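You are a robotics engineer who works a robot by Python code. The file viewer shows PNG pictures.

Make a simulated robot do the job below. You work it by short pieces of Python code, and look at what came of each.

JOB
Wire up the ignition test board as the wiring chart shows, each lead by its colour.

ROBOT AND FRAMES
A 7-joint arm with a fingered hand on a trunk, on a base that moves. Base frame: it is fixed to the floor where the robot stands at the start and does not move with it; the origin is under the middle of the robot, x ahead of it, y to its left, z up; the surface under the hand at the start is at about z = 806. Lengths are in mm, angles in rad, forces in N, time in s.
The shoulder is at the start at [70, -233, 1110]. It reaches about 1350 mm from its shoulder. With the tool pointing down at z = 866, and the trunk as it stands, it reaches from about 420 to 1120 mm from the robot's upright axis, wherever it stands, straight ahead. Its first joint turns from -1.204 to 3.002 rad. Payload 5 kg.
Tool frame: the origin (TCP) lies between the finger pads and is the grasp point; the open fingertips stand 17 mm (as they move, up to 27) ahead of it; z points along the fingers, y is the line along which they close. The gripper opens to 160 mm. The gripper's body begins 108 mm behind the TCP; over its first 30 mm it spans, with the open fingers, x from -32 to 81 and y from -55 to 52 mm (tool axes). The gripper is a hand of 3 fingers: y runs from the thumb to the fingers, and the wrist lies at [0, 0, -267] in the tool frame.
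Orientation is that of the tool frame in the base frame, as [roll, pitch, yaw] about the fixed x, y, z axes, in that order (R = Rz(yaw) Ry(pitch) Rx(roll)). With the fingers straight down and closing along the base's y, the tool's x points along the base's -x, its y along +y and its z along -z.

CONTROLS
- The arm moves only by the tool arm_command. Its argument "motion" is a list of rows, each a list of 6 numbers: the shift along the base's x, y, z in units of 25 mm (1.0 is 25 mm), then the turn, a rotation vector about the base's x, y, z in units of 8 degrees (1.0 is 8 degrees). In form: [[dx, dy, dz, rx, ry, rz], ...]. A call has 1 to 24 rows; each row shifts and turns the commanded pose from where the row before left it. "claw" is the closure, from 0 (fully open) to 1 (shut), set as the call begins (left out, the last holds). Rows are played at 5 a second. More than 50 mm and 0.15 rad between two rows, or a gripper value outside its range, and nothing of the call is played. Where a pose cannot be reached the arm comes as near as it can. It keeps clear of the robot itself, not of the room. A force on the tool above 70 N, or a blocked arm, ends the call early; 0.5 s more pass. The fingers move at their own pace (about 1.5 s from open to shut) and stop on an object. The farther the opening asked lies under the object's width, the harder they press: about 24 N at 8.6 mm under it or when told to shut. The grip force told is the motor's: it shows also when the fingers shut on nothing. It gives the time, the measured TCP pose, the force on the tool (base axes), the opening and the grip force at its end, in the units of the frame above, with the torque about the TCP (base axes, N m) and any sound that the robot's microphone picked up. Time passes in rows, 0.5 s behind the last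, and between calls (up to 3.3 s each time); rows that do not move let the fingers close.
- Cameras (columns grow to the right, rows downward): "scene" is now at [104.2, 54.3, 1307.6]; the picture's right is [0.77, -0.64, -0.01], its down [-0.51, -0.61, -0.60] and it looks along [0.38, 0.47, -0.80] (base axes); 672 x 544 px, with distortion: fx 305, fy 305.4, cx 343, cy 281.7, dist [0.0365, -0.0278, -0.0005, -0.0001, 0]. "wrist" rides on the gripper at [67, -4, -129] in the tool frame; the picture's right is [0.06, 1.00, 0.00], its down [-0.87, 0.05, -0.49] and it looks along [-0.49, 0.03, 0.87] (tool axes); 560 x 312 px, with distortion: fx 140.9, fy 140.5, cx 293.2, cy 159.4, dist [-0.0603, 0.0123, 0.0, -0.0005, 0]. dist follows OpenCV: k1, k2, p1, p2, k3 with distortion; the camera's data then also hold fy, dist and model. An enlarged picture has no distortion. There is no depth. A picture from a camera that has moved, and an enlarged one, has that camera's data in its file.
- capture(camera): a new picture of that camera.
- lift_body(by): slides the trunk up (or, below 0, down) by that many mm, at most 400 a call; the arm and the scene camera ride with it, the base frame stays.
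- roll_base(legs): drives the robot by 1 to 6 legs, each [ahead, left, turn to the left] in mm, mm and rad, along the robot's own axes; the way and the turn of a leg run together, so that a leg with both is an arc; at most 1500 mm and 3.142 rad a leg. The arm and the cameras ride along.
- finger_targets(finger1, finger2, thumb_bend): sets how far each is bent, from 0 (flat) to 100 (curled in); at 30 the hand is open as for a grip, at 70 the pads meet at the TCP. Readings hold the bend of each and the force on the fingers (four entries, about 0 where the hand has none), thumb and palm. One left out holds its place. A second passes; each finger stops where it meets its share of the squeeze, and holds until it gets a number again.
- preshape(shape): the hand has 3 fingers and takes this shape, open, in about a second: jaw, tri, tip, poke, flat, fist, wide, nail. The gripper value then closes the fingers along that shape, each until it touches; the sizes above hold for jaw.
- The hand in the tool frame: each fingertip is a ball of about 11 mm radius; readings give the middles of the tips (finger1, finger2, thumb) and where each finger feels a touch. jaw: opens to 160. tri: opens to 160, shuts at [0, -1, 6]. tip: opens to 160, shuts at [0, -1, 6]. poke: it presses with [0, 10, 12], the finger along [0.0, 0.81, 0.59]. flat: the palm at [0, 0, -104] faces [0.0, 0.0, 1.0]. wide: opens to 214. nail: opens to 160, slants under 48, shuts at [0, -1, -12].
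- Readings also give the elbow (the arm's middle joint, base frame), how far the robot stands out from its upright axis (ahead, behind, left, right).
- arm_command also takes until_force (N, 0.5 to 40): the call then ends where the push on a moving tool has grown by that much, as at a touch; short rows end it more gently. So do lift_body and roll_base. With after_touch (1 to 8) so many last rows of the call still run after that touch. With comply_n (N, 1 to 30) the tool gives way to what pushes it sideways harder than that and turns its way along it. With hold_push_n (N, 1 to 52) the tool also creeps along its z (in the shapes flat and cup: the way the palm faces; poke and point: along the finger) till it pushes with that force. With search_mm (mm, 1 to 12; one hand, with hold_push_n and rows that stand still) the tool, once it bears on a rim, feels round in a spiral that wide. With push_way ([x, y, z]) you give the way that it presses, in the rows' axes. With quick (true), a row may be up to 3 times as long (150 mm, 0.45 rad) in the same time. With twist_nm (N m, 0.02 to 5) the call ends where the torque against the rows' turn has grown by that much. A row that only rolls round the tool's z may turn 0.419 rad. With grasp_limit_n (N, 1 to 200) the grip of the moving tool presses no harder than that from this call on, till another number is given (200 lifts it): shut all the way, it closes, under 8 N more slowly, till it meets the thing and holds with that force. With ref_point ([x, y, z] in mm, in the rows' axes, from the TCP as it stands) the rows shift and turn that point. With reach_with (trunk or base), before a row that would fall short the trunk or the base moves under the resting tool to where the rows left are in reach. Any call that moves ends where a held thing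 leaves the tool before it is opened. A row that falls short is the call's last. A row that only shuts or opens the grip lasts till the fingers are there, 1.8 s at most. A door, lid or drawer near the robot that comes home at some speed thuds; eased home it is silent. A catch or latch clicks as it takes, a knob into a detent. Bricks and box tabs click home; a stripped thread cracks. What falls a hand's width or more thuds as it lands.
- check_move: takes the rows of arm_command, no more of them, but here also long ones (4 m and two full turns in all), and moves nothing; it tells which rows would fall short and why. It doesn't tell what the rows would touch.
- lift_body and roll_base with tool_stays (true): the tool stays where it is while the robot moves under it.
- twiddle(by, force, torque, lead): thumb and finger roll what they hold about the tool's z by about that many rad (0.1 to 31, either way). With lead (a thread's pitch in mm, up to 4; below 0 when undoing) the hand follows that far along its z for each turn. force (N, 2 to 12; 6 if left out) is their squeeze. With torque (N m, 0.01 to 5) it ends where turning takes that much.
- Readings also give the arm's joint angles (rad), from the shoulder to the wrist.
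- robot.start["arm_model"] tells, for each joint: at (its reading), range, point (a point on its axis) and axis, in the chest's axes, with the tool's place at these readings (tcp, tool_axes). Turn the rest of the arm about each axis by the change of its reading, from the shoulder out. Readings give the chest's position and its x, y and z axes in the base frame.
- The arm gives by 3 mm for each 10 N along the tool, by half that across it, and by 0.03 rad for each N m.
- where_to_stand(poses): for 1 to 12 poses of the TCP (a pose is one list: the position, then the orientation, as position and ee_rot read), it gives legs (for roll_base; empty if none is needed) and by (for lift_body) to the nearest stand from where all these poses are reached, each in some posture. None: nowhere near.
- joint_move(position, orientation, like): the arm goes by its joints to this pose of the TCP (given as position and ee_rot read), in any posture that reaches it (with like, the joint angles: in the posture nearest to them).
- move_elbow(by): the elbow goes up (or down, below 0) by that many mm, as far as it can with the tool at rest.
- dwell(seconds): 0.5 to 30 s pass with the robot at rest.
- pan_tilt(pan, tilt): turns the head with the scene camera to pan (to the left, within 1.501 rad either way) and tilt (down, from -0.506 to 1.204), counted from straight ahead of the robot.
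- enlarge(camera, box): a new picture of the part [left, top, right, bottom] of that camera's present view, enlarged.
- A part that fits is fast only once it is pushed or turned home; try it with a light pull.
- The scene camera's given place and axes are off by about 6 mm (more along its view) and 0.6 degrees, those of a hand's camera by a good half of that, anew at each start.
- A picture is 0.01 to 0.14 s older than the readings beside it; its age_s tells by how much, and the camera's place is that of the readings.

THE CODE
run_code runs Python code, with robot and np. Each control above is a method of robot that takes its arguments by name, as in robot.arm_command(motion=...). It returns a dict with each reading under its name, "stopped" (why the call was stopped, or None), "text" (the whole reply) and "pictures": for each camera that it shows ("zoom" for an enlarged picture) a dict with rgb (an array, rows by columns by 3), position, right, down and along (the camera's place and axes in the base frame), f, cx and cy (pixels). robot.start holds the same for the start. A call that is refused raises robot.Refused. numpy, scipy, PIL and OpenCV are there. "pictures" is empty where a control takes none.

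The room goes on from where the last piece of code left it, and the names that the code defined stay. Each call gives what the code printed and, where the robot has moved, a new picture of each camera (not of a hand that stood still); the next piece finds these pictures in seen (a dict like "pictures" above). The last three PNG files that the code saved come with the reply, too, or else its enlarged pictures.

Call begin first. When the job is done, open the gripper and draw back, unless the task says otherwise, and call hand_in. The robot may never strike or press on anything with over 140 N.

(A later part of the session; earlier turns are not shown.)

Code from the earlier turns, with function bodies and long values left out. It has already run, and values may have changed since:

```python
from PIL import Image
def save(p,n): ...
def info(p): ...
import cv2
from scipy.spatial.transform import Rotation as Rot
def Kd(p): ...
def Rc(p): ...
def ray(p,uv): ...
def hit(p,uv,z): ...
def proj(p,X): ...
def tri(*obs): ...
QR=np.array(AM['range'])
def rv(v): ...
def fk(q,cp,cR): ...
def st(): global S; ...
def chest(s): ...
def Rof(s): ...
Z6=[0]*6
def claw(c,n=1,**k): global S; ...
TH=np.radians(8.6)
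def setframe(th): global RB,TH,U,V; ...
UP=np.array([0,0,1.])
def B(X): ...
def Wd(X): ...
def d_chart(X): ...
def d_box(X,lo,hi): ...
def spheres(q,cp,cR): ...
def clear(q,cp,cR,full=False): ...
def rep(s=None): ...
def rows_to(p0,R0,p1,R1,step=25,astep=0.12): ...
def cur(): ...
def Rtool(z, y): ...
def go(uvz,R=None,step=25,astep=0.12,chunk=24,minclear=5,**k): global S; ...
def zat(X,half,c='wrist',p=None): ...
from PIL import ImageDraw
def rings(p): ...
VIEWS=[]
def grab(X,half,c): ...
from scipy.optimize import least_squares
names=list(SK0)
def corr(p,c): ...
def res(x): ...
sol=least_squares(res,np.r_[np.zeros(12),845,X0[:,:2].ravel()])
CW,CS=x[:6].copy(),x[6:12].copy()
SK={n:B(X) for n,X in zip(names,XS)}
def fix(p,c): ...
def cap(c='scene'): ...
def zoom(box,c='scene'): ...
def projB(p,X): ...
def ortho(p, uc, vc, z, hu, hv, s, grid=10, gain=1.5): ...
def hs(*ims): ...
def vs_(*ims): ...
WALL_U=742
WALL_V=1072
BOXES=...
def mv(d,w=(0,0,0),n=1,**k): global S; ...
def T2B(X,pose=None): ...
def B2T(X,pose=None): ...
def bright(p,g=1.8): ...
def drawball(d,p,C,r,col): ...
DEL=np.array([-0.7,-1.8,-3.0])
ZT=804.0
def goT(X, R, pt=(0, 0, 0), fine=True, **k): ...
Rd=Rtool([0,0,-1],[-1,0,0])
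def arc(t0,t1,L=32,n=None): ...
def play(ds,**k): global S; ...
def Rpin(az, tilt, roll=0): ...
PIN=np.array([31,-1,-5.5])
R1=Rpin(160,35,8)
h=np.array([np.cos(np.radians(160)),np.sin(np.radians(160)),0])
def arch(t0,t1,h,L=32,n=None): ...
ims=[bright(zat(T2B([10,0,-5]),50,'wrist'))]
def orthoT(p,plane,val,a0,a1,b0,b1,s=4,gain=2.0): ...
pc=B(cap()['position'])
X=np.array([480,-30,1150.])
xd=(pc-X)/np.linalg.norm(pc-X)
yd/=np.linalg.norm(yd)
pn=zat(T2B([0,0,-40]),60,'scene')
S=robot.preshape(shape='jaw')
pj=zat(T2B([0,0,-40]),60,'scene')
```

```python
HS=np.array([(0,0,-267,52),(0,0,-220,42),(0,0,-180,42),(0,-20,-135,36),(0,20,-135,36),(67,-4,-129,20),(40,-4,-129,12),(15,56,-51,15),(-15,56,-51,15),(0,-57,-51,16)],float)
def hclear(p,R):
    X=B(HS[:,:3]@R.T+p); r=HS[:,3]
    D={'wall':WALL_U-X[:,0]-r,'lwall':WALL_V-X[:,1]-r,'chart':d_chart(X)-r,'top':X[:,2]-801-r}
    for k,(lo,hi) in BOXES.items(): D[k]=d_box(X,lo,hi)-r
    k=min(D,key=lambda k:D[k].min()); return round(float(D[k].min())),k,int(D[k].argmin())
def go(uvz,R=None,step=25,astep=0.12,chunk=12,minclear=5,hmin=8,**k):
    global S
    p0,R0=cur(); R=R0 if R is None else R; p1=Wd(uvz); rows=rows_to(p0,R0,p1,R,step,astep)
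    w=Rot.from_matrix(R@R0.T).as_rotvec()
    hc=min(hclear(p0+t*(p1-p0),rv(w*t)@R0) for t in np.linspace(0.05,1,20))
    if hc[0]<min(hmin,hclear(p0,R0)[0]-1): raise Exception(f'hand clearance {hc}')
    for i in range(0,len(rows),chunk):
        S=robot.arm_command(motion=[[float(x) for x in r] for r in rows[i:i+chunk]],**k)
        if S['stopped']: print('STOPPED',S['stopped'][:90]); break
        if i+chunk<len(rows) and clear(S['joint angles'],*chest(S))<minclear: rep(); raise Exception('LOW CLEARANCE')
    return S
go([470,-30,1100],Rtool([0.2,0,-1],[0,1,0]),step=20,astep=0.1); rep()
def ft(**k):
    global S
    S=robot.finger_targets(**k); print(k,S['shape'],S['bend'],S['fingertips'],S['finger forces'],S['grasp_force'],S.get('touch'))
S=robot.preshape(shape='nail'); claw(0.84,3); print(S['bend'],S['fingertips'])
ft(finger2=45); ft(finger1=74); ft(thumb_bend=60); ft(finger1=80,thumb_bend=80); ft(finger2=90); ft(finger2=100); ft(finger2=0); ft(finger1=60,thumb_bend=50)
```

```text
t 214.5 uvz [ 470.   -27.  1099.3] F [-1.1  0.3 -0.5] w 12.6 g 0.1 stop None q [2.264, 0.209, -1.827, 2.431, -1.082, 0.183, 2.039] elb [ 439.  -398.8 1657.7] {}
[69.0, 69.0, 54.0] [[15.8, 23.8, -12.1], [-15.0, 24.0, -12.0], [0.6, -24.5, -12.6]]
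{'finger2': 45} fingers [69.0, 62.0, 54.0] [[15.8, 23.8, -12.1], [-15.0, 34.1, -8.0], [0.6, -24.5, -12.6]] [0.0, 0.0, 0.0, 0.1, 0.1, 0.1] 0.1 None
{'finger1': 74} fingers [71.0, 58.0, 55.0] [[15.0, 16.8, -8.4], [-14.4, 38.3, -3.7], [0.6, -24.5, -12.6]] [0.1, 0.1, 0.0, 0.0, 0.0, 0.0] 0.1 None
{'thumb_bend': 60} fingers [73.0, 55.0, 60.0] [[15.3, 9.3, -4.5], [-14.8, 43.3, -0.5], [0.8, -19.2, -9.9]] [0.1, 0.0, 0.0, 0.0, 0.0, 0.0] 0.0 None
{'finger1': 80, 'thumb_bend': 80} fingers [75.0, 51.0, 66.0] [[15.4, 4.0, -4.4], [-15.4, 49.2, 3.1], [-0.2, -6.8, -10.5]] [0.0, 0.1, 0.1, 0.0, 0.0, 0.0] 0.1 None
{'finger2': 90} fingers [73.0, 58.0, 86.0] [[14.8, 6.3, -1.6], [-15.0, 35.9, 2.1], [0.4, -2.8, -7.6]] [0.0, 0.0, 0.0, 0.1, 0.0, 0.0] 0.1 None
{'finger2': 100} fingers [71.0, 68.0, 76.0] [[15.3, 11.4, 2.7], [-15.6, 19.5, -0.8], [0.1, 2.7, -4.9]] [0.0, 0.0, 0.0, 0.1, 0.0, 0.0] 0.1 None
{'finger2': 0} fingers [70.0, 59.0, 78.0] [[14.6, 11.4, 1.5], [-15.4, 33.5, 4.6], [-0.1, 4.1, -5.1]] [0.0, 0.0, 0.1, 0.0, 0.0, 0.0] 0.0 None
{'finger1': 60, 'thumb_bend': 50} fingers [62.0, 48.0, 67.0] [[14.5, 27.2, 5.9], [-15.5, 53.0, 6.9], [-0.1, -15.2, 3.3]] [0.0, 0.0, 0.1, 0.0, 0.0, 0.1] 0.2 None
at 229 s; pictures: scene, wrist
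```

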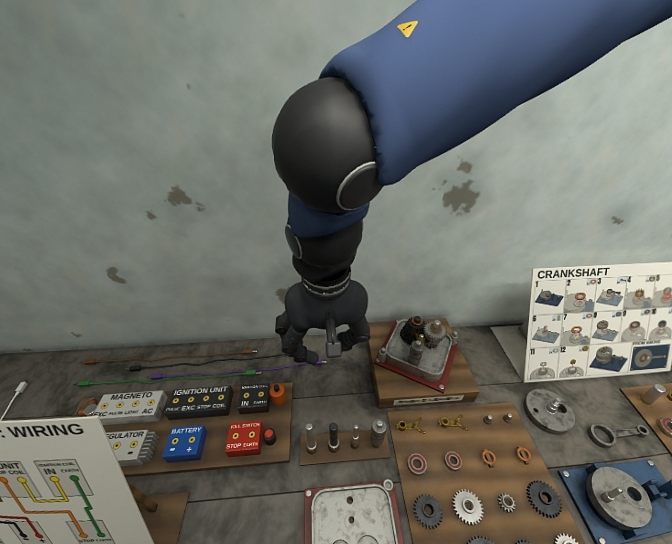

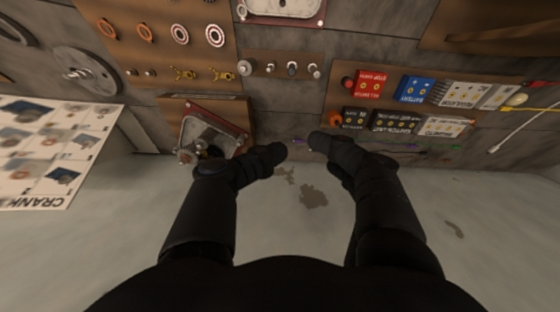

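```python
import time
PHI=np.radians(28)
def Rpinch(a,k,alpha,sig=-1):
    # a: plug axis (toward pin), k: side of the plug where the free finger is (up at the pick); alpha: angle hand z to a; sig=-1: finger2 pinches
    a=np.array(a,float);a/=np.linalg.norm(a);k=np.array(k,float);k-=a*(k@a);k/=np.linalg.norm(k); al=np.radians(alpha)
    z=np.cos(al)*a-np.sin(al)*k; m=np.sin(al)*a+np.cos(al)*k
    mt=np.array([-sig*np.cos(PHI),np.sin(PHI),0]); zt=np.array([0,0,1.])
    return RB@np.array([m,np.cross(z,m),z]).T@np.array([mt,np.cross(zt,mt),zt])
PP=np.array([-7.5,-1.0,5.0])
def hv(az): return np.array([np.cos(np.radians(az)),np.sin(np.radians(az)),0])
def ik(p,R,cp,cR,q0,it=60):
    q=np.array(q0,float)
    for i in range(it):
        pp,RR,pts,axs=fk(q,cp,cR); e=np.r_[(p-pp)/300,Rot.from_matrix(R@RR.T).as_rotvec()]
        if np.linalg.norm(e)<2e-3: return q,True
        J=np.vstack([np.cross(axs,pp-pts).T/300,axs.T])
        for _ in range(2):
            dq=J.T@np.linalg.solve(J@J.T+1e-3*np.eye(6),e)
            blk=((q<=QR[:,0]+0.04)&(dq<0))|((q>=QR[:,1]-0.04)&(dq>0))
            if not blk.any(): break
            J=J*(~blk)
        dq*=min(1,0.4/max(1e-9,np.abs(dq).max())); q=np.clip(q+dq,QR[:,0]+0.04,QR[:,1]-0.04)
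    return q,False
def stand(u,v,hd,z): return Wd([u,v,z])+rv(np.array([0,0,TH+np.radians(hd)]))@np.array([9,-4,0]), rv(np.array([0,0,TH+np.radians(hd)]))
rng=np.random.default_rng(0)
SEEDS=[np.array([1.8,0.1,-2.0,1.8,-1.0,0.1,j]) for j in (0,2,-2)]+[np.array([1.2,0.4,-1.3,1.5,0,0.5,j]) for j in (0,2,-2)]+[np.array([2.0,0.5,-2.4,1.5,0,1,j]) for j in (0,2,-2)]
def best(p,R,cp,cR,seeds=None,good=30):
    b=(-999,None)
    for q0 in seeds or SEEDS:
        q,ok=ik(p,R,cp,cR,q0,30)
        if ok:
            c=clear(q,cp,cR)
            if c>b[0]: b=(c,q)
            if c>good: break
    return b
def pose(X,R,pt): return Wd(X)-R@np.array(pt,float),R
T={'pickL6':pose([650,600,815],Rpinch(hv(90),UP,38),PP),'pickL4':pose([650,400,815],Rpinch(hv(90),UP,38),PP),'pickR2':pose([650,190,815],Rpinch(hv(-90),UP,38),PP),'pickR0':pose([645,0,815],Rpinch(hv(-90),UP,38),PP),
 'lamp':pose([450,514,880],Rpinch(-UP,hv(-90),38),PP),'mexc':pose([542,484,880],Rpinch(-UP,hv(-90),38),PP),'kearth':pose([450,142,880],Rpinch(-UP,hv(-90),38),PP),'cearth':pose([542,134,880],Rpinch(-UP,hv(-90),38),PP),
 'red':pose([450,625,812],Rpin(-90,0),[0,0,0]),'white':pose([632,752,812],Rpin(0,0),[0,0,0]),'orange':pose([197,130,812],Rpin(-90,0),[0,0,0])}
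print(list(T)); t0=time.time()
for (u,v,hd) in [(-4,2,-10),(-10,180,0),(-30,150,25),(-30,150,50)]:
    for z in (1250,1450):
        cp,cR=stand(u,v,hd,z); print((u,v,hd,z),[best(*T[k],cp,cR)[0] for k in T],round(time.time()-t0))
```

```text
['pickL6', 'pickL4', 'pickR2', 'pickR0', 'lamp', 'mexc', 'kearth', 'cearth', 'red', 'white', 'orange']
(-4, 2, -10, 1250) [39, 39, -999, -999, 58, 93, 19, 53, -999, -999, -999] 1
(-4, 2, -10, 1450) [-999, 39, -999, -999, 59, 105, 19, 53, -999, -999, 97] 1
(-10, 180, 0, 1250) [39, 39, -999, -999, 52, 59, -999, 53, -999, -999, -999] 2
(-10, 180, 0, 1450) [39, 39, -999, -999, 59, 61, 19, 53, -999, -999, 82] 2
(-30, 150, 25, 1250) [8, 39, -999, -999, 43, 30, -999, 53, 59, 23, -999] 3
(-30, 150, 25, 1450) [35, 39, -999, -999, 58, 58, 19, 53, 59, 23, -999] 3
(-30, 150, 50, 1250) [-15, 26, -999, -999, -999, -41, -999, -999, 59, 23, -999] 4
(-30, 150, 50, 1450) [35, 32, -999, -999, -21, -19, 19, 53, 41, 23, -999] 5
at 229 s; pictures: none, as the robot has not moved
```

```python
RS=[rng.uniform(QR[:,0],QR[:,1]) for _ in range(40)]
for s_ in RS: s_[0]=rng.uniform(0.5,2.6); s_[1]=rng.uniform(-0.3,1); s_[2]=rng.uniform(-2.5,0); s_[3]=rng.uniform(1,2.3)
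np.set_printoptions(precision=2)
for (u,v,hd) in [(-4,2,-10),(-10,180,0),(-30,150,25),(-30,150,50)]:
    for z in (1250,1500):
        cp,cR=stand(u,v,hd,z); o=[]
        for sig in (-1,1):
            for X,az in [([650,190,815],-90),([645,0,815],-90),([645,0,815],-45),([645,0,815],0)]:
                c,q=best(*pose(X,Rpinch(hv(az),UP,40,sig),PP*[-sig,1,1]),cp,cR,RS[:25],20); o.append(c)
        print((u,v,hd,z),o)
np.set_printoptions(precision=1)
```

```text
(-4, 2, -10, 1250) [-999, -999, -999, 4, -999, -999, -999, 4]
(-4, 2, -10, 1500) [-999, -999, 36, 4, -999, -999, 30, 4]
(-10, 180, 0, 1250) [-999, 39, 55, 4, -999, 30, -999, 4]
(-10, 180, 0, 1500) [-999, -999, 26, 4, -999, -999, 30, 4]
(-30, 150, 25, 1250) [-999, -999, -999, -999, -999, -999, -999, -999]
(-30, 150, 25, 1500) [-999, -999, 37, 4, -999, -999, 30, 4]
(-30, 150, 50, 1250) [-999, -999, -999, -999, -999, -999, -999, -999]
(-30, 150, 50, 1500) [-41, -75, 37, 4, -41, -74, 30, 4]
at 229 s; pictures: none, as the robot has not moved
```

```python
def spheres(q,cp,cR):
    p,R,pts,axs=fk(q,cp,cR); L=[];r=[];nm=[]
    for t in np.linspace(0.3,1,8): L.append(pts[1]+t*(pts[3]-pts[1])); r.append(65); nm.append('upper')
    for t in np.linspace(0.1,1,10): L.append(pts[3]+t*(pts[4]-pts[3])); r.append(60 if t<0.6 else 52); nm.append('fore')
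    L.append((pts[4]+pts[5])/2); r.append(50); nm.append('wrist')
    for x,y,z,rr in HS:
        L.append(p+R@np.array([x,y,z])); r.append(rr); nm.append('hand')
    return B(np.array(L)),np.array(r),nm
def maxlean(X,az,cp,cR,sig=-1):
    out=0; qs=[]
    for q0 in SEEDS+RS[:8]:
        q,ok=ik(*pose(X,Rpinch(hv(az),UP,90,sig),PP*[-sig,1,1]),cp,cR,q0,50)
        if not ok: continue
        t=0
        while t<60:
            q2,ok=ik(*pose(X,Rpinch(hv(az),UP,90-t-5,sig),PP*[-sig,1,1]),cp,cR,q,60)
            if not ok or clear(q2,cp,cR)<3: break
            q=q2;t+=5
        out=max(out,t); qs.append(1)
        if len(qs)>=4 or out>=60: break
    return out
for (u,v,hd) in [(-4,2,-10),(-4,180,-10),(-10,200,-30),(-30,150,20)]:
    for z in (1150,1300,1500):
        cp,cR=stand(u,v,hd,z)
        print((u,v,hd,z),[maxlean(X,az,cp,cR) for X,az in [([645,0,815],-90),([650,190,815],-90),([650,190,815],-60),([650,400,815],90),([650,600,815],90),([200,130,815],-90),([200,130,815],90)]])
```

```text
(-4, 2, -10, 1150) [35, 15, 20, 0, 0, 0, 0]
(-4, 2, -10, 1300) [35, 15, 15, 0, 0, 0, 0]
(-4, 2, -10, 1500) [30, 15, 15, 0, 0, 5, 50]
(-4, 180, -10, 1150) [50, 35, 40, 55, 0, 0, 0]
(-4, 180, -10, 1300) [50, 30, 35, 55, 0, 0, 0]
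(-4, 180, -10, 1500) [45, 30, 35, 55, 0, 20, 35]
(-10, 200, -30, 1150) [35, 15, 20, 0, 0, 0, 0]
(-10, 200, -30, 1300) [30, 10, 15, 0, 0, 0, 0]
(-10, 200, -30, 1500) [30, 10, 50, 0, 0, 10, 55]
(-30, 150, 20, 1150) [40, 45, 55, 55, 25, 0, 0]
(-30, 150, 20, 1300) [40, 45, 45, 0, 55, 0, 0]
(-30, 150, 20, 1500) [35, 10, 5, 55, 55, 10, 25]
at 229 s; pictures: none, as the robot has not moved
```

```python
S=robot.preshape(shape='jaw'); claw(0.0,2)
go([420,0,1150],Rpin(-90,0),step=20,astep=0.12)
go([330,60,1150],Rpin(-10,10),step=20,astep=0.12); rep()
Wa=cap('wrist'); Za=zoom([190,30,400,230],'wrist'); bright(Za).save('a.png')
Zb=zoom([60,40,260,200],'wrist'); bright(Zb).save('b.png')
```

```text
t 237.2 uvz [ 330.6   59.5 1150.7] F [-0.5 -0.3 -0.5] w 159.5 g 0.0 stop None q [2.3, 0.138, -1.676, 2.389, -0.859, 0.597, -0.723] elb [ 434.2 -356.9 1679. ] {}
at 237 s; pictures: scene, wrist, a.png, b.png
```

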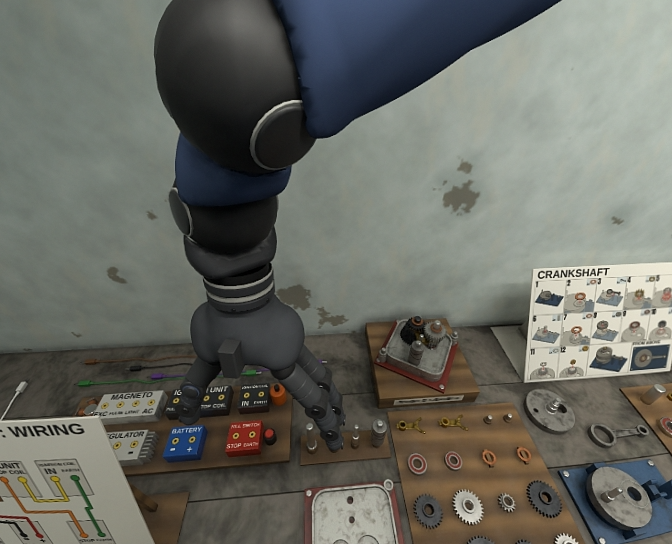

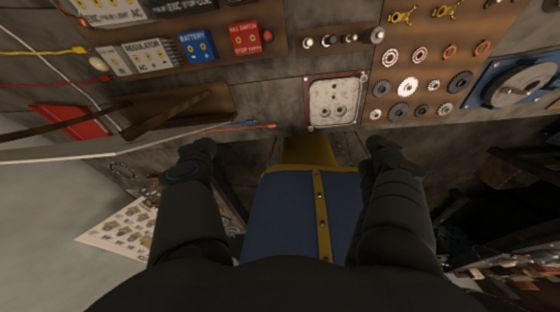

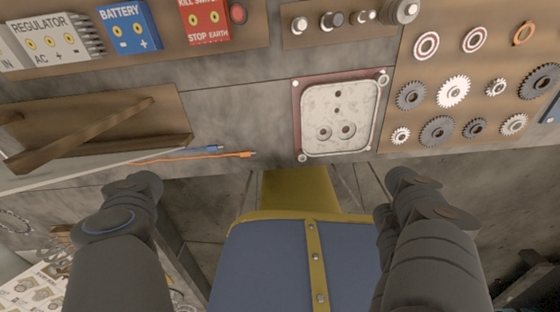

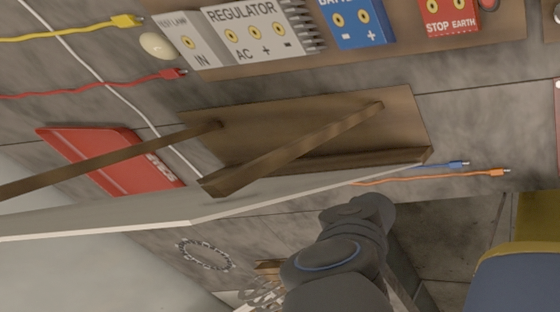

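```python
go([300,-180,1120],Rpin(-45,5),step=20,astep=0.12); rep()
Wb=cap('wrist'); Zc=zoom([190,60,400,230],'wrist'); bright(Zc,2.2).save('a.png')
for uv in [(263,172),(260,205),(326,170),(342,212),(232,225),(375,217)]:
    d=B(ray(Za,uv)); o=B(Za['position']); print(uv,[ (o+d*(uu-o[0])/d[0]).round().tolist() for uu in (60,100,140)])
```

```text
t 239.4 uvz [ 323.   -11.4 1140.1] F [-0.1  0.5  0. ] w 159.5 g 0.0 stop None q [2.454, 0.234, -1.854, 2.512, -0.695, 0.545, -0.576] elb [ 364.4 -400.5 1731.4] {}
(263, 172) [[60.0, 139.0, 658.0], [100.0, 128.0, 726.0], [140.0, 118.0, 794.0]]
(260, 205) [[60.0, 136.0, 834.0], [100.0, 126.0, 883.0], [140.0, 116.0, 931.0]]
(326, 170) [[60.0, -71.0, 680.0], [100.0, -58.0, 746.0], [140.0, -45.0, 812.0]]
(342, 212) [[60.0, -75.0, 886.0], [100.0, -62.0, 929.0], [140.0, -48.0, 972.0]]
(232, 225) [[60.0, 202.0, 905.0], [100.0, 185.0, 946.0], [140.0, 167.0, 987.0]]
(375, 217) [[60.0, -146.0, 911.0], [100.0, -125.0, 951.0], [140.0, -104.0, 991.0]]
at 239 s; pictures: scene, wrist, a.png
```

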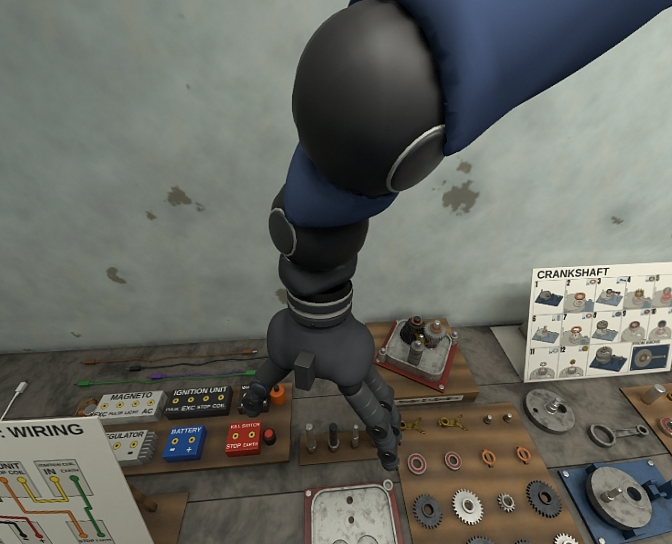

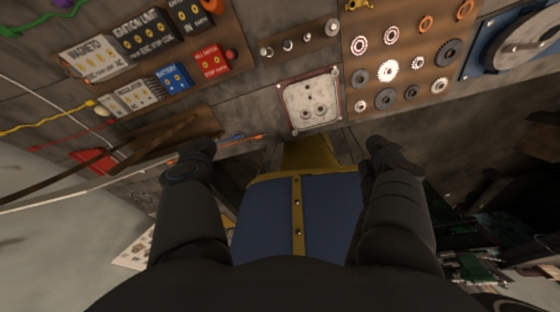

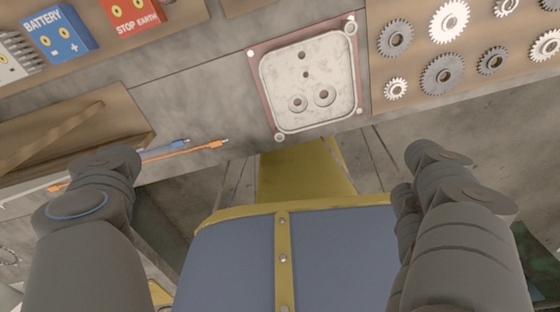

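```python
def vline(obs):
    A=[];b=[]
    for p,uv in obs:
        d=B(ray(p,uv))[:2]; n=np.array([-d[1],d[0]])/np.linalg.norm(d); A.append(n); b.append(n@B(p['position'])[:2])
    return np.linalg.lstsq(np.array(A),np.array(b),rcond=None)[0]
print(vline([(Za,(263,172)),(Za,(260,205)),(Zc,(261,155)),(Zc,(255,200))]))
print(vline([(Za,(326,170)),(Za,(342,212)),(Zc,(325,140)),(Zc,(356,195))]))
print(B(tri((Za,(310,222)),(Zc,(281,214)))[0]),B(tri((Za,(232,225)),(Zc,(197,234)))[0]))
print(B(hit(Za,(263,168),ZT)),B(hit(Za,(170,180),ZT)),B(hit(Za,(380,155),ZT)), B([-3.9,1.1,0]))
print(S['text'][:300])
```

```text
[-82.5 173.6]
[  0.9 -95.1]
[ 184.6   20.2 1035.7] [ 173.4  152.  1023.6]
[157.5 114.7 804. ] [146.4 370.9 804. ] [ 164.4 -175.6  804. ] [-3.6  1.8  0. ]
time: 239.4
position: [319.8, 46.5, 1140.1]
ee_rot: [3.135, 0.149, -0.176]
force: [-0.2, 0.5, 0.0]
wrist_torque: [-0.02, 0.01, -0.01]
width: 159.5
grasp_force: 0.0
shape: jaw
bend: [30.0, 30.0, 30.0]
finger forces: [0.0, 0.0, 0.1, 0.0, 0.1, 0.1]
fingertips: [[14.3, 91.1, 6.1], [-15.2, 90.8, 7.6], [0
at 239 s; pictures: none, as the robot has not moved
```

```python
_go=go
def go(uvz,R=None,**k):
    _go(uvz,R,**k)
    if not S['stopped']:
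        e=np.linalg.norm(B(S['position'])-np.array(uvz,float)); a=0 if R is None else np.linalg.norm(Rot.from_matrix(R@Rof(S).T).as_rotvec())
        if e>7 or a>0.05: rep(); raise Exception(f'fell short {e:.0f} mm {a:.2f} rad')
    return S
def base_now():
    x,y,h=S['robot x, y, heading']; return B([x,y,0])[:2],np.degrees(h-TH)
def drive(u,v,hd,**k):
    global S
    x,y,h=S['robot x, y, heading']; d=rv(np.array([0,0,-h]))@(Wd([u,v,0])-[x,y,0]); legs=[]
    if np.linalg.norm(d)>3: legs.append([float(d[0]),float(d[1]),0])
    t=TH+np.radians(hd)-h
    if abs(t)>0.01: legs.append([0,0,float(t)])
    S=robot.roll_base(legs=legs,**k); print(base_now(),S['stopped'])
go([450,0,1120],Rd,step=20)
S=robot.lift_body(by=200); rep()
drive(-25,180,-10.3); drive(-25,180,10); rep()
robot.pan_tilt(pan=0.2,tilt=0.95); st()
```

```text
t 245.7 uvz [ 451.    -1.4 1319.4] F [-0.1 -0.3 -1. ] w 159.5 g 0.0 stop None q [2.424, 0.154, -1.972, 2.332, -0.81, 0.454, 0.431] elb [ 392.  -359.1 1921.2] {}
(array([-19.6, 178. ]), np.float64(-10.237388517260694)) None
(array([-29.6, 180.6]), np.float64(9.988021650857364)) None
t 249.8 uvz [ 396.   335.6 1319.6] F [-0.7 -0.7  0. ] w 159.5 g 0.1 stop None q [2.424, 0.155, -1.97, 2.332, -0.81, 0.456, 0.431] elb [ 463.9  -23.  1919.5] {}
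at 251 s; pictures: scene, wrist
```

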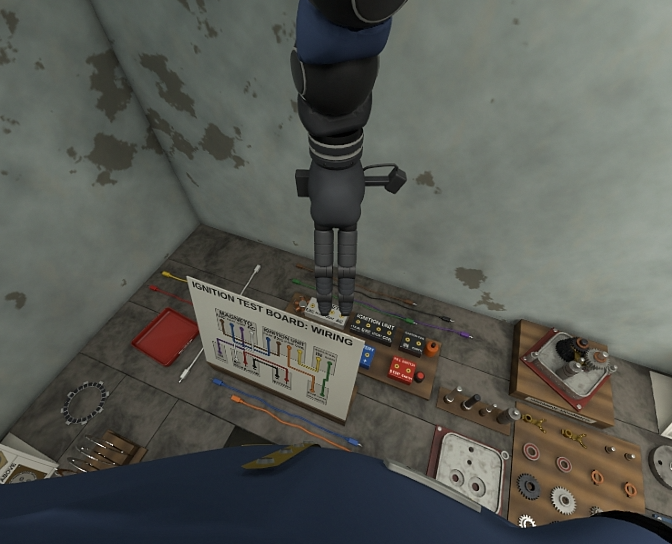

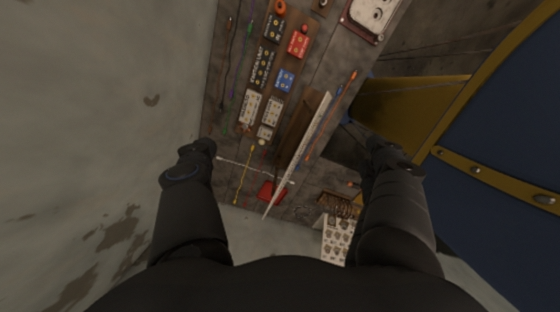

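```python
go([540,200,1250],Rd,step=25); S=robot.lift_body(by=-150); go([540,200,1000],Rd); rep()
def sockcheck(p,pr=True,tol=12):
    o={}
    for r in rings(p):
        X=B(hit(p,r[:2],851)); n=min(SK,key=lambda n:np.linalg.norm(SK[n]-X))
        if np.linalg.norm(SK[n]-X)<tol: o[n]=(X-SK[n])[:2]
    if pr: print({k:np.round(v,1).tolist() for k,v in o.items()})
    return o
sockcheck(zat([500,220,851],85,'wrist')); sockcheck(zat([500,430,851],65,'wrist'))
ps=zat([500,220,851],100,'scene'); sockcheck(ps); save(ps,'a.png')
```

```text
t 258.7 uvz [540.  200.1 998.8] F [-0.5  0.6  0.6] w 159.5 g 0.1 stop None q [2.094, 0.412, -2.22, 2.271, -0.956, 0.113, 0.346] elb [ 577.8 -147.2 1601.6] {'wall': (98, 'upper')}
{'I_PULSE': [0.0, 1.6], 'B_MINUS': [-0.1, 1.5], 'I_EXC': [0.0, 1.5], 'B_PLUS': [-0.2, 1.4], 'I_STOP': [-0.0, 1.3], 'I_COIL': [-0.0, 1.3], 'C_IN': [-0.1, 1.0], 'K_EARTH': [-0.8, 1.0], 'C_EARTH': [-0.2, 1.4]}
{'LAMP': [-0.6, 2.9], 'M_EXC': [-0.1, 2.4], 'R_AC': [-0.2, 2.1], 'M_PULSE': [-0.2, 1.9], 'R_PLUS': [-0.4, 2.0], 'M_LIGHT': [-0.1, 1.7], 'R_MINUS': [-0.3, 1.9], 'M_AC': [-0.0, 1.7], 'I_PULSE': [-0.1, 1.6]}
{'K_EARTH': [0.1, -0.1], 'K_STOP': [0.1, -0.3], 'B_PLUS': [0.0, -0.2], 'C_EARTH': [0.2, -0.2], 'I_STOP': [0.2, -0.3], 'I_EXC': [0.1, -0.3]}
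at 259 s; pictures: scene, wrist, a.png
```

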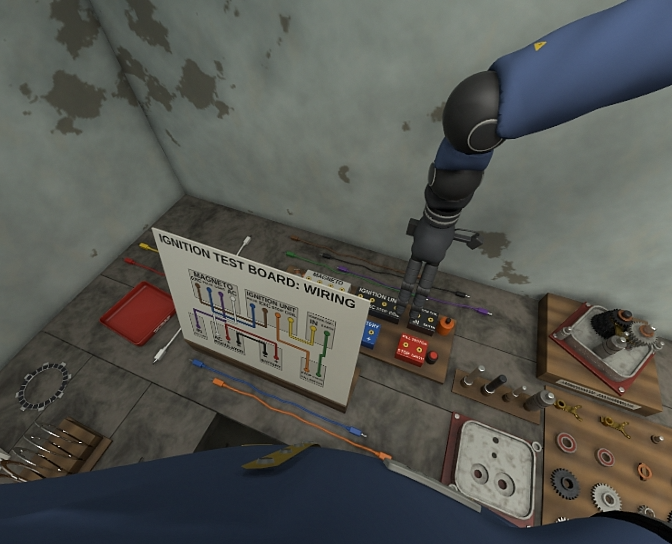

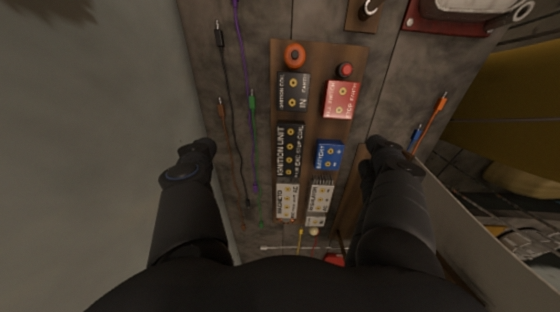

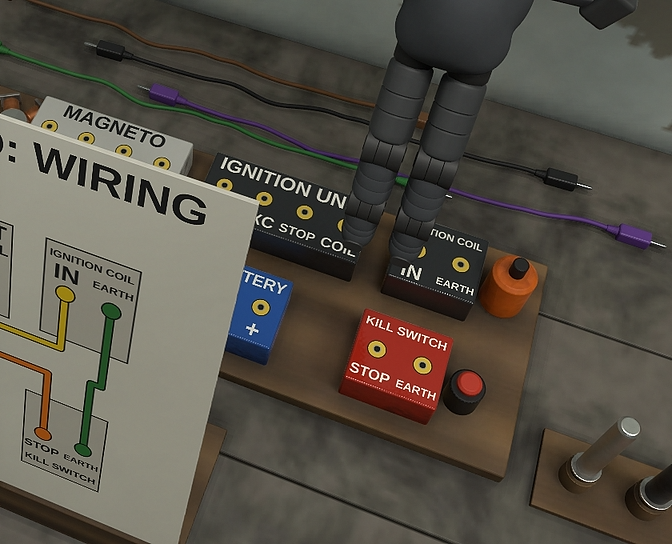

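```python
from scipy.ndimage import map_coordinates, gaussian_filter
from scipy.optimize import minimize
PL,PW,PINL,PINR=24.5,6.0,14.0,1.9
BOXP=np.array([[x,y,z] for x in (-PL+0.5,-0.5) for y in (-5.6,5.6) for z in (-5.6,5.6)])   # plug frame: origin at front face, x toward the pin
def outline(p,O,Rm):
    o=B(p['position']); pts=[];nrm=[];wt=[];X3=[]
    C=O+BOXP@Rm.T; uv=projB(p,C); h=cv2.convexHull(uv.astype(np.float32),returnPoints=False)[:,0]; c=uv.mean(0)
    ppm=p['f']/((Wd(O)-p['position'])@np.array(p['along']))
    def seg(A,B_,cen,n,w,off=0,t0=0.12,t1=0.88):
        a,b=projB(p,[A,B_]); d=b-a; L=np.linalg.norm(d)+1e-9; nn=np.array([d[1],-d[0]])/L
        if nn@((a+b)/2-cen)<0: nn=-nn
        t=np.linspace(t0,t1,n)[:,None]; pts.append(a+t*d+nn*off*ppm); nrm.append(np.tile(nn,(n,1))); wt.append(np.full(n,w*L/ppm/n)); X3.append(A+t*(B_-A))
    for i in range(len(h)): seg(C[h[i]],C[h[(i+1)%len(h)]],c,8,1,0.3)
    a=Rm[:,0]; vd=(O-o)/np.linalg.norm(O-o); s=np.cross(a,vd); s/=np.linalg.norm(s)
    pc=projB(p,O+a*8)[0]; rc=projB(p,O-a*29)[0]
    for sg in (-1,1):
        seg(O+a*4+sg*s*PINR,O+a*13+sg*s*PINR,pc,6,1.0); seg(O-a*27+sg*s*3.3,O-a*33+sg*s*2.6,rc,4,1)
    e=np.cross(vd,s); e*=np.sign(e@a); tip=O+a*PINL+e*1.0*abs(a@vd)
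    seg(tip-s*1.2,tip+s*1.2,pc,3,2.5)
    return np.vstack(pts),np.vstack(nrm),np.concatenate(wt),np.vstack(X3),ppm
def prep(p,sg):
    k='_g%.1f'%sg
    if k not in p: p[k]=gaussian_filter(np.sqrt(np.asarray(p['rgb'])/255.),(sg,sg,0))
    return p[k]
def escore(p,O,Rm,mm=0.5,occ=None):
    P,N,w,X3,ppm=outline(p,O,Rm); im=prep(p,max(0.5,round(mm*ppm*0.6*2)/2)); d=mm*ppm
    if occ is not None:
        o=B(p['position']); D=X3-o; L=np.linalg.norm(D,axis=1); D/=L[:,None]
        t=(occ[:,:3]-o)@D.T; r2=((occ[:,:3]-o)**2).sum(1)[:,None]-t**2
        w=w*~((r2<occ[:,3:]**2)&(t<L+3)).any(0)
    Q=np.r_[P-N*d,P+N*d]; c=np.stack([map_coordinates(im[...,i],[Q[:,1],Q[:,0]],order=1,mode='nearest') for i in range(3)],1)
    df=np.linalg.norm(c[:len(P)]-c[len(P):],axis=1)
    return float((w*np.tanh(df/0.2)).sum())
def Rflat(az,pitch=0): a=hv(az); return np.array([a,np.cross(UP,a),UP]).T
def overlay(p,O,Rm,g=1.7,extra=()):
    I=bright(p,g); d=ImageDraw.Draw(I); P=outline(p,O,Rm)[0]
    for x,y in P: d.ellipse([x-1,y-1,x+1,y+1],fill=(0,255,255))
    for X in extra:
        x,y=projB(p,X)[0]; d.line([x-6,y,x+6,y],fill=(255,0,255)); d.line([x,y-6,x,y+6],fill=(255,0,255))
    return I
def fitflat(p,u,v,az,z=None,ru=8,ra=10):
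    z=ZT+6 if z is None else z
    f=lambda x,mm: -escore(p,np.array([x[0],x[1],z])+hv(x[2]*3)*12,Rflat(x[2]*3),mm)
    c=np.array([u,v,0])-hv(az)*12
    G=[(c[0]+i,c[1]+j,(az+k)/3) for i in np.arange(-ru,ru+1,2.) for j in np.arange(-ru,ru+1,2.) for k in np.arange(-ra,ra+1,10.)]
    sc=np.array([f(g,1.4) for g in G]); res=[]
    for i in sc.argsort()[:4]:
        x=np.array(G[i])
        for mm in (1.0,0.5): r=minimize(f,x,args=(mm,),method='Nelder-Mead',options=dict(initial_simplex=np.r_[[x],x+np.eye(3)*mm],xatol=0.1,fatol=0.05)); x=r.x
        res.append((r.fun,x))
    s,x=min(res,key=lambda r:r[0]); return np.array([x[0],x[1],z])+hv(x[2]*3)*12,x[2]*3,-s
goT([640,30,900],Rd); claw(0.6,2)
t0=time.time()
p=zat([643,-5,810],50,'wrist'); O,az,sc=fitflat(p,643,-12,-90); print(O,az,sc,time.time()-t0); I1=overlay(p,O,Rflat(az)); PUR=(O,az)
p=zat([679,60,810],50,'wrist'); O,az,sc=fitflat(p,679,54,-90); print(O,az,sc); hs(I1,overlay(p,O,Rflat(az))).save('a.png')
```

```text
[648.2 -10.1 810. ] -89.9454153136534 80.88890260174104 1.9758822917938232
[682.9  56.  810. ] -88.23094077009267 47.71018738833954
at 263 s; pictures: scene, wrist, a.png
```

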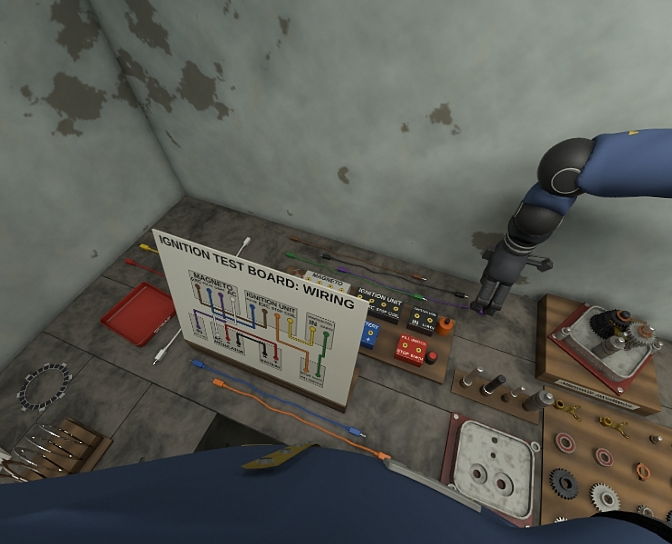

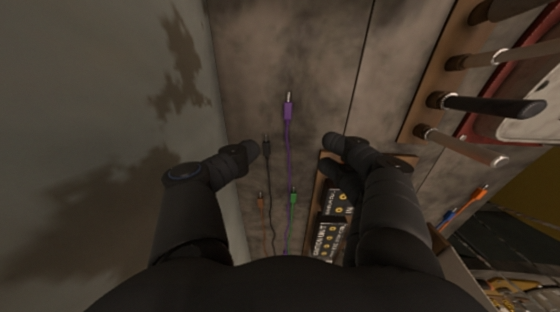

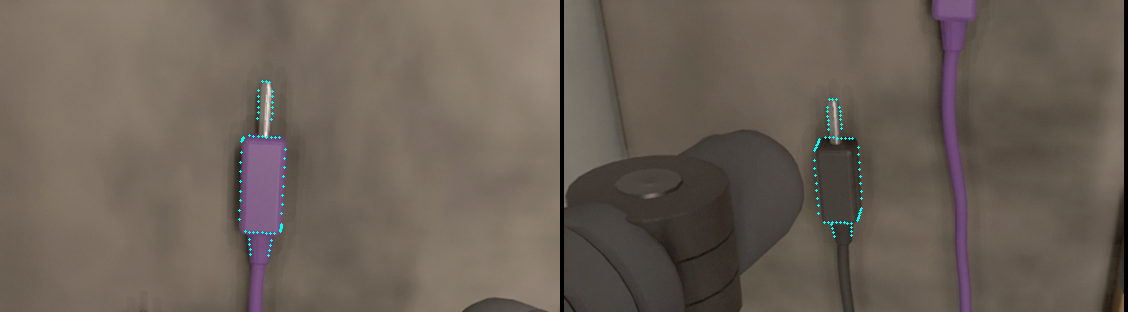

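```python
def chk(X,R,pt=(0,0,0)):
    p0,R0=cur(); rows=rows_to(p0,R0,Wd(np.array(X,float)-B(R@(np.array(pt,float)+DEL))),R,50,0.15)
    if len(rows)>24: rows=rows_to(p0,R0,Wd(np.array(X,float)-B(R@(np.array(pt,float)+DEL))),R,100,0.3)
    return robot.check_move(motion=[[float(x) for x in r] for r in rows])['text'][:400]
O,az=PUR; G=O-hv(az)*17; G[2]=ZT+12
claw(0.9,2); print(S['fingertips'])
for al in (50,45,40,35): print(al,chk(G+[0,0,10],Rpinch(hv(az),UP,al),PP))
```

```text
[[14.9, 19.4, 6.0], [-15.4, 18.0, 5.9], [0.1, -19.2, 5.1]]
50 every row is in reach
fingertips at the last pose, as now bent (base frame): [[633.0, 96.0, 843.0], [616.0, 114.0, 826.0], [654.0, 125.0, 824.0]]
45 every row is in reach
fingertips at the last pose, as now bent (base frame): [[633.0, 97.0, 846.0], [616.0, 113.0, 827.0], [655.0, 124.0, 824.0]]
40 every row is in reach
fingertips at the last pose, as now bent (base frame): [[632.0, 99.0, 847.0], [616.0, 114.0, 827.0], [655.0, 124.0, 824.0]]
35 would fall short: row 8 (row 8: joint 3, 5 at its end (1 is at the shoulder); short by 4.0 mm and 0.087 rad; no clear posture reaches the last pose from here; it does with the base 71.0 mm ahead and -71.0 to the left; it does with the tool turned by [0.14, -0.105, 0.192] rad about the base axes; with reach_with the robot looks for a place from which the rows are in reach)
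fingertips at the last po
at 265 s; pictures: scene, wrist
```

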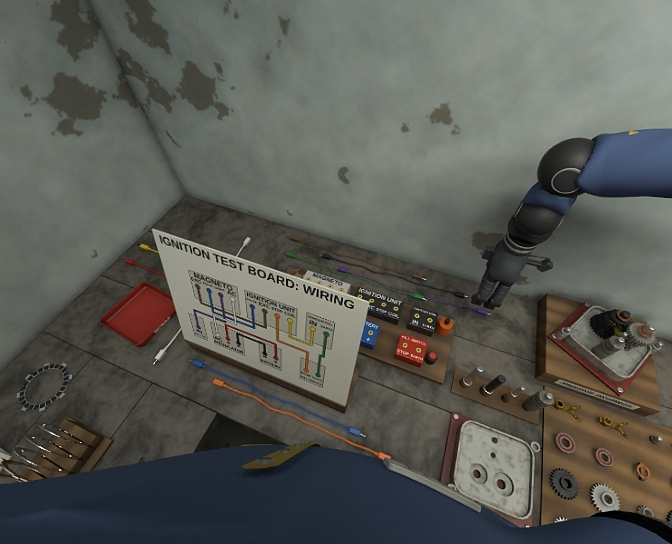

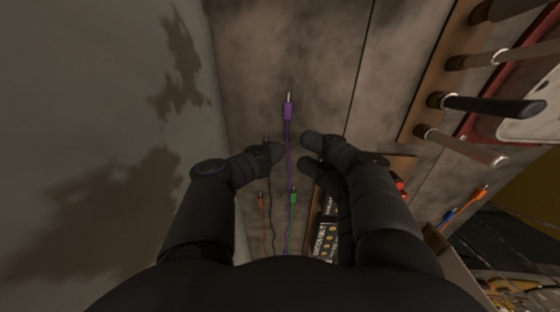

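```python
AL=42; Rg=Rpinch(hv(az),UP,AL)
goT(G+[0,0,60],Rg,PP,step=15,astep=0.08,chunk=6); rep()
goT(G+[0,0,20],Rg,PP,step=10); rep()
p=zat(O,50,'wrist'); O2,az2,sc=fitflat(p,O[0],O[1],az,ru=4); print(O2,az2,sc)
overlay(p,O2,Rflat(az2),extra=[T2B(PP+DEL)]).save('a.png')
bright(zat(G,70,'scene'),1.3).save('b.png')
```

```text
t 269.9 uvz [650.8   4.2 885.7] F [-0.2  0.3 -0.1] w 15.3 g 0.2 stop None q [1.85, 0.096, -2.55, 1.855, -1.424, 0.201, -0.36] elb [ 629.5   28.4 1479.1] {'wall': (30, 'hand'), 'top': (77, 'hand')}
t 272.1 uvz [650.3   1.9 844.1] F [ 0.2 -0.2 -0.1] w 15.3 g 0.1 stop None q [1.78, 0.093, -2.559, 1.801, -1.421, 0.164, -0.346] elb [ 635.7   30.5 1442. ] {'wall': (28, 'hand'), 'top': (36, 'hand')}
[647.8  -6.6 810. ] -89.66803264918227 62.63822852790592
at 272 s; pictures: scene, wrist, a.png, b.png
```

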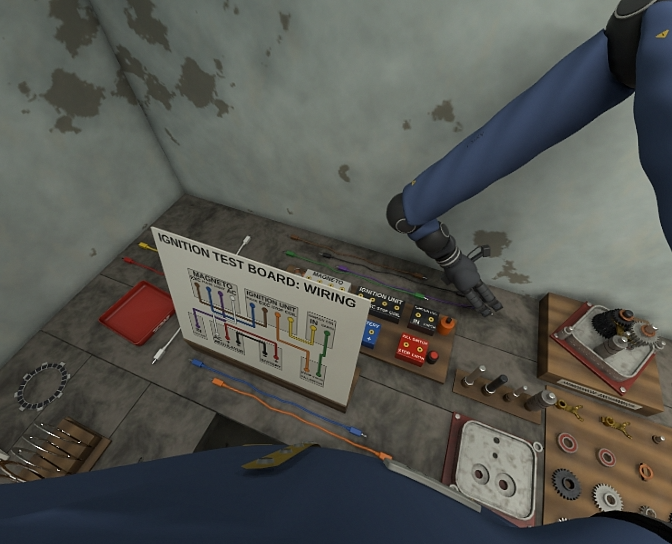

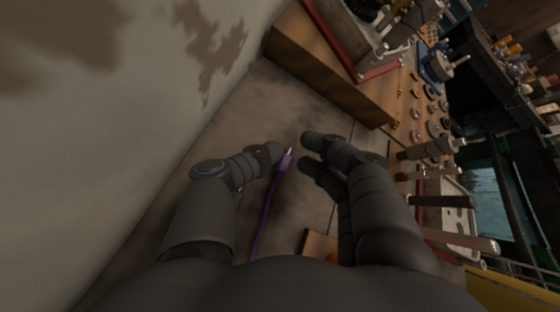

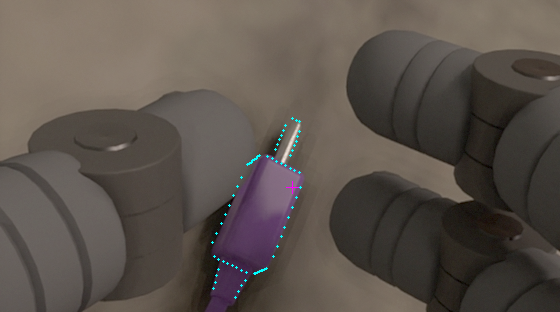

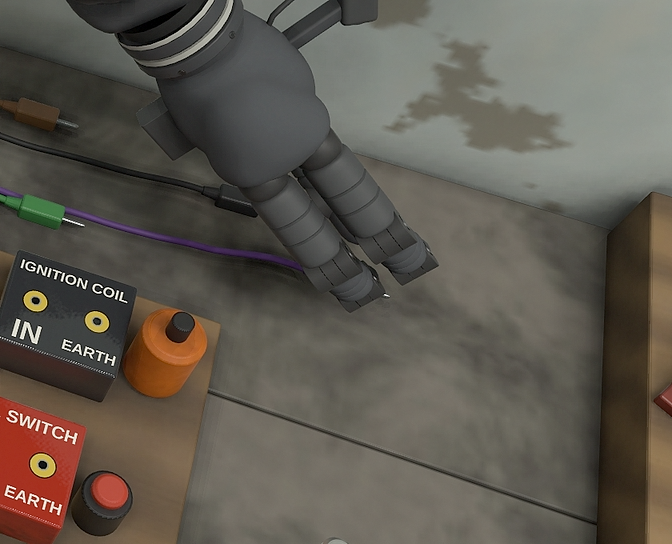

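```python
CW0=CW.copy(); pw=VIEWS[0]; 
def camvec(c,X): q=corr(pw,c); return Rc(q)@(pw['tcp'][0]+pw['tcp'][1]@np.array(X,float)-q['position'])
tgt=camvec(CW0,np.array([0,0,5.])+DEL)
def res2(x): return np.r_[res(x),(camvec(x[:6],[0,0,5])-tgt)/[0.1,0.1,0.3],(x[12]-848)/0.15]
s2=least_squares(res2,sol.x); x=s2.x; print(x[:6],x[6:12],x[12],np.sqrt(np.mean(s2.fun[:-16]**2))*0.6)
pold=p
dC=x[:6]-CW0
CW,CS=x[:6].copy(),x[6:12].copy(); DEL=np.zeros(3); ZT=801.; ZS=float(x[12])
SK={n:B([*X,ZS]) for n,X in zip(names,x[13:].reshape(-1,2))}; print(SK['K_EARTH'],SK['M_EXC'],SK['LAMP'])
def sockcheck(p,pr=True,tol=12):
    o={}
    for r in rings(p):
        X=B(hit(p,r[:2],ZS)); n=min(SK,key=lambda n:np.linalg.norm(SK[n]-X))
        if np.linalg.norm(SK[n]-X)<tol: o[n]=(X-SK[n])[:2]
    if pr: print({k:np.round(v,1).tolist() for k,v in o.items()})
    return o
p=zat(O,50,'wrist'); O2,az2,sc=fitflat(p,O[0],O[1],az,ru=4); print(O2,az2,sc)
G=O2-hv(az2)*17; G[2]=ZT+12
goT(G+[0,0,5],Rg,PP,step=5); rep()
mv([0,0,-10],n=7,until_force=2.5); rep(); print(T2B(PP)-G,[T2B(t) for t in S['fingertips']],S.get('touch'))
p=zat(O,50,'wrist'); overlay(p,O2,Rflat(az2),extra=[T2B(PP)]).save('a.png')
```

```text
[ 3.8  0.2 -2.9 -0.5  1.6 -0.8] [ 4.5 -0.5  0.4 -2.7  8.  -7.6] 848.0721338254853 0.35624342975451767
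[448.7 141.6 848.1] [540.7 484.5 848.1] [449.  513.8 848.1]
[646.3 -10.6 807. ] -89.60684508843974 67.79524765587287
t 273.4 uvz [648.3   5.3 825.8] F [0.5 0.2 0.9] w 15.3 g 0.1 stop None q [1.751, 0.079, -2.564, 1.777, -1.417, 0.155, -0.354] elb [ 637.4   36.4 1425.1] {'wall': (30, 'hand'), 'top': (18, 'hand'), 'shafts': (119, 'hand')}
t 274.4 uvz [648.6   6.7 825.3] F [ 0.9 -1.1  0.4] w 15.3 g 0.1 stop stopped in row 3: the force on the tool changed by as much as was asked; the commanded pose now lies on the row's line, as far along as the tool got q [1.751, 0.08, -2.564, 1.775, -1.417, 0.155, -0.354] elb [ 635.9   40.  1423.9] {'wall': (29, 'hand'), 'top': (18, 'hand')}
[-0.1  1.3  3.7] [array([638.6, -12.7, 837.9]), array([625.5,   5.6, 817.5]), array([666.2,   9.7, 815. ])] None
at 274 s; pictures: scene, wrist, a.png
```

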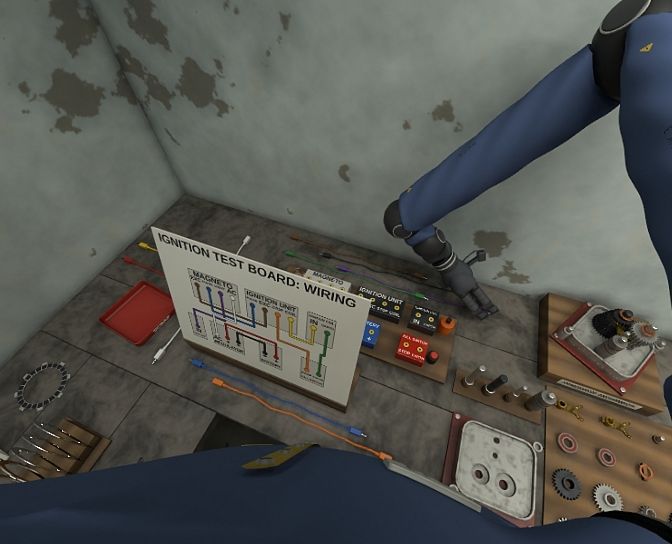

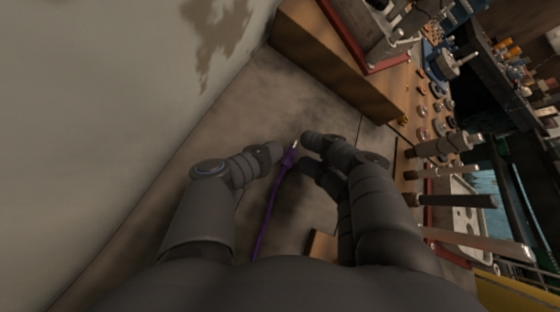

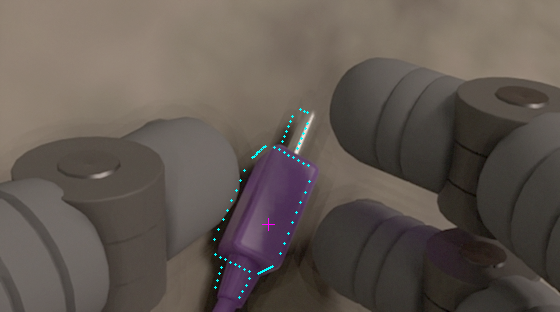

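```python
for i in range(4):
    mv([0,0,-1]); S=robot.dwell(seconds=1.0); F=B(S['mean force']); M=B(S['wrist_torque'])
    print(T2B(PP)-G,F,np.round(M,2).tolist(),S['finger forces'],T2B(S['fingertips'][2]),T2B(S['fingertips'][1]),S.get('touch'))
    if F[2]>7: break
```

```text
[-0.6  1.2  3.4] [0.1 0.2 1.4] [0.0, 0.02, 0.04] [0.0, 0.1, 0.0, 0.0, 1.4, 0.1] [665.8   9.6 814.7] [625.1   5.6 817.3] [None, None, [-6.5, -22.0, 19.3]]
[0.6 0.  3.3] [-0.2 -0.2  4.2] [-0.04, -0.11, 0.01] [0.1, 0.1, 0.1, 0.0, 5.9, 0.0] [666.3   7.4 814.6] [626.2   4.3 817.1] [None, None, [-7.1, -21.5, 19.7]]
[0.6 0.1 3.2] [-0.5 -0.7  8.7] [-0.06, -0.14, -0.03] [0.0, 0.1, 0.0, 0.1, 9.5, 0.0] [667.    7.4 813.7] [626.3   4.4 816.9] [None, None, [-7.1, -21.0, 19.2]]
at 280 s; pictures: scene, wrist
```

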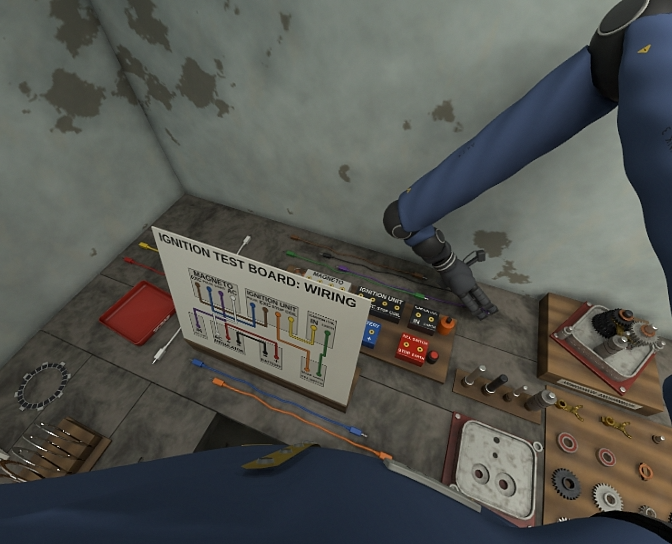

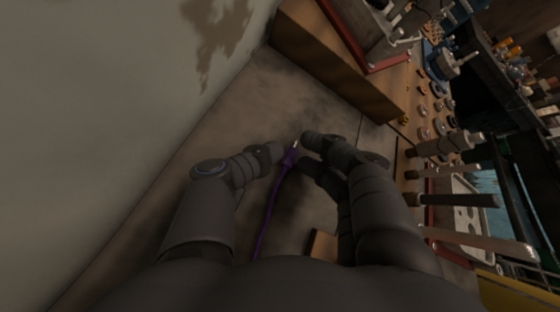

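```python
mv([0,0,3]); claw(0.935,2); print(S['fingertips'],S['finger forces'])
mv([0,0,-5],n=5,until_force=2); S=robot.dwell(seconds=0.6); print(T2B(PP)-G,B(S['mean force']),[T2B(t) for t in S['fingertips']],S.get('touch'))
S=robot.arm_command(motion=[[0,0,-0.03,0,0,0]]*2+[Z6]*3,claw=1.0,grasp_limit_n=10); print(T2B(PP)-G,B(S['force']),S['fingertips'],S.get('touch'),S['finger forces'])
ims=[bright(zat(T2B(PP),45,'wrist'))]
mv([0,0,20],n=4); print(S['fingertips'],S.get('touch'),S['finger forces'],S['stopped'])
ims.append(bright(zat(T2B(PP),45,'wrist'))); hs(*ims).save('a.png')
```

```text
[[14.9, 15.4, 5.5], [-15.1, 15.4, 5.7], [0.0, -16.4, 5.7]] [0.1, 0.0, 0.0, 0.0, 0.1, 0.1]
[-0.6  1.5  3.1] [0.6 0.2 1.4] [array([641.6, -10.8, 836.3]), array([627.5,   6.6, 816.4]), array([662.6,   7.8, 815.1])] [None, None, [-6.6, -18.9, 19.2]]
[-0.4 -0.6  1.5] [0.4 1.2 4.2] [[14.6, 4.9, 4.5], [-15.2, 13.7, 6.3], [-0.2, -10.1, 4.4]] [None, [-13.2, 6.0, 7.4], [-4.7, -2.8, 6.9]] [0.1, 7.8, 0.1, 0.0, 8.4, 0.0]
[[15.0, 6.0, 5.1], [-14.9, 6.6, 4.5], [-0.6, -6.7, 2.3]] None [0.0, 0.0, 0.0, 0.0, 0.1, 0.0] stopped in row 4: the held thing left the tool; the commanded pose is now the measured one
at 286 s; pictures: scene, wrist, a.png
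```

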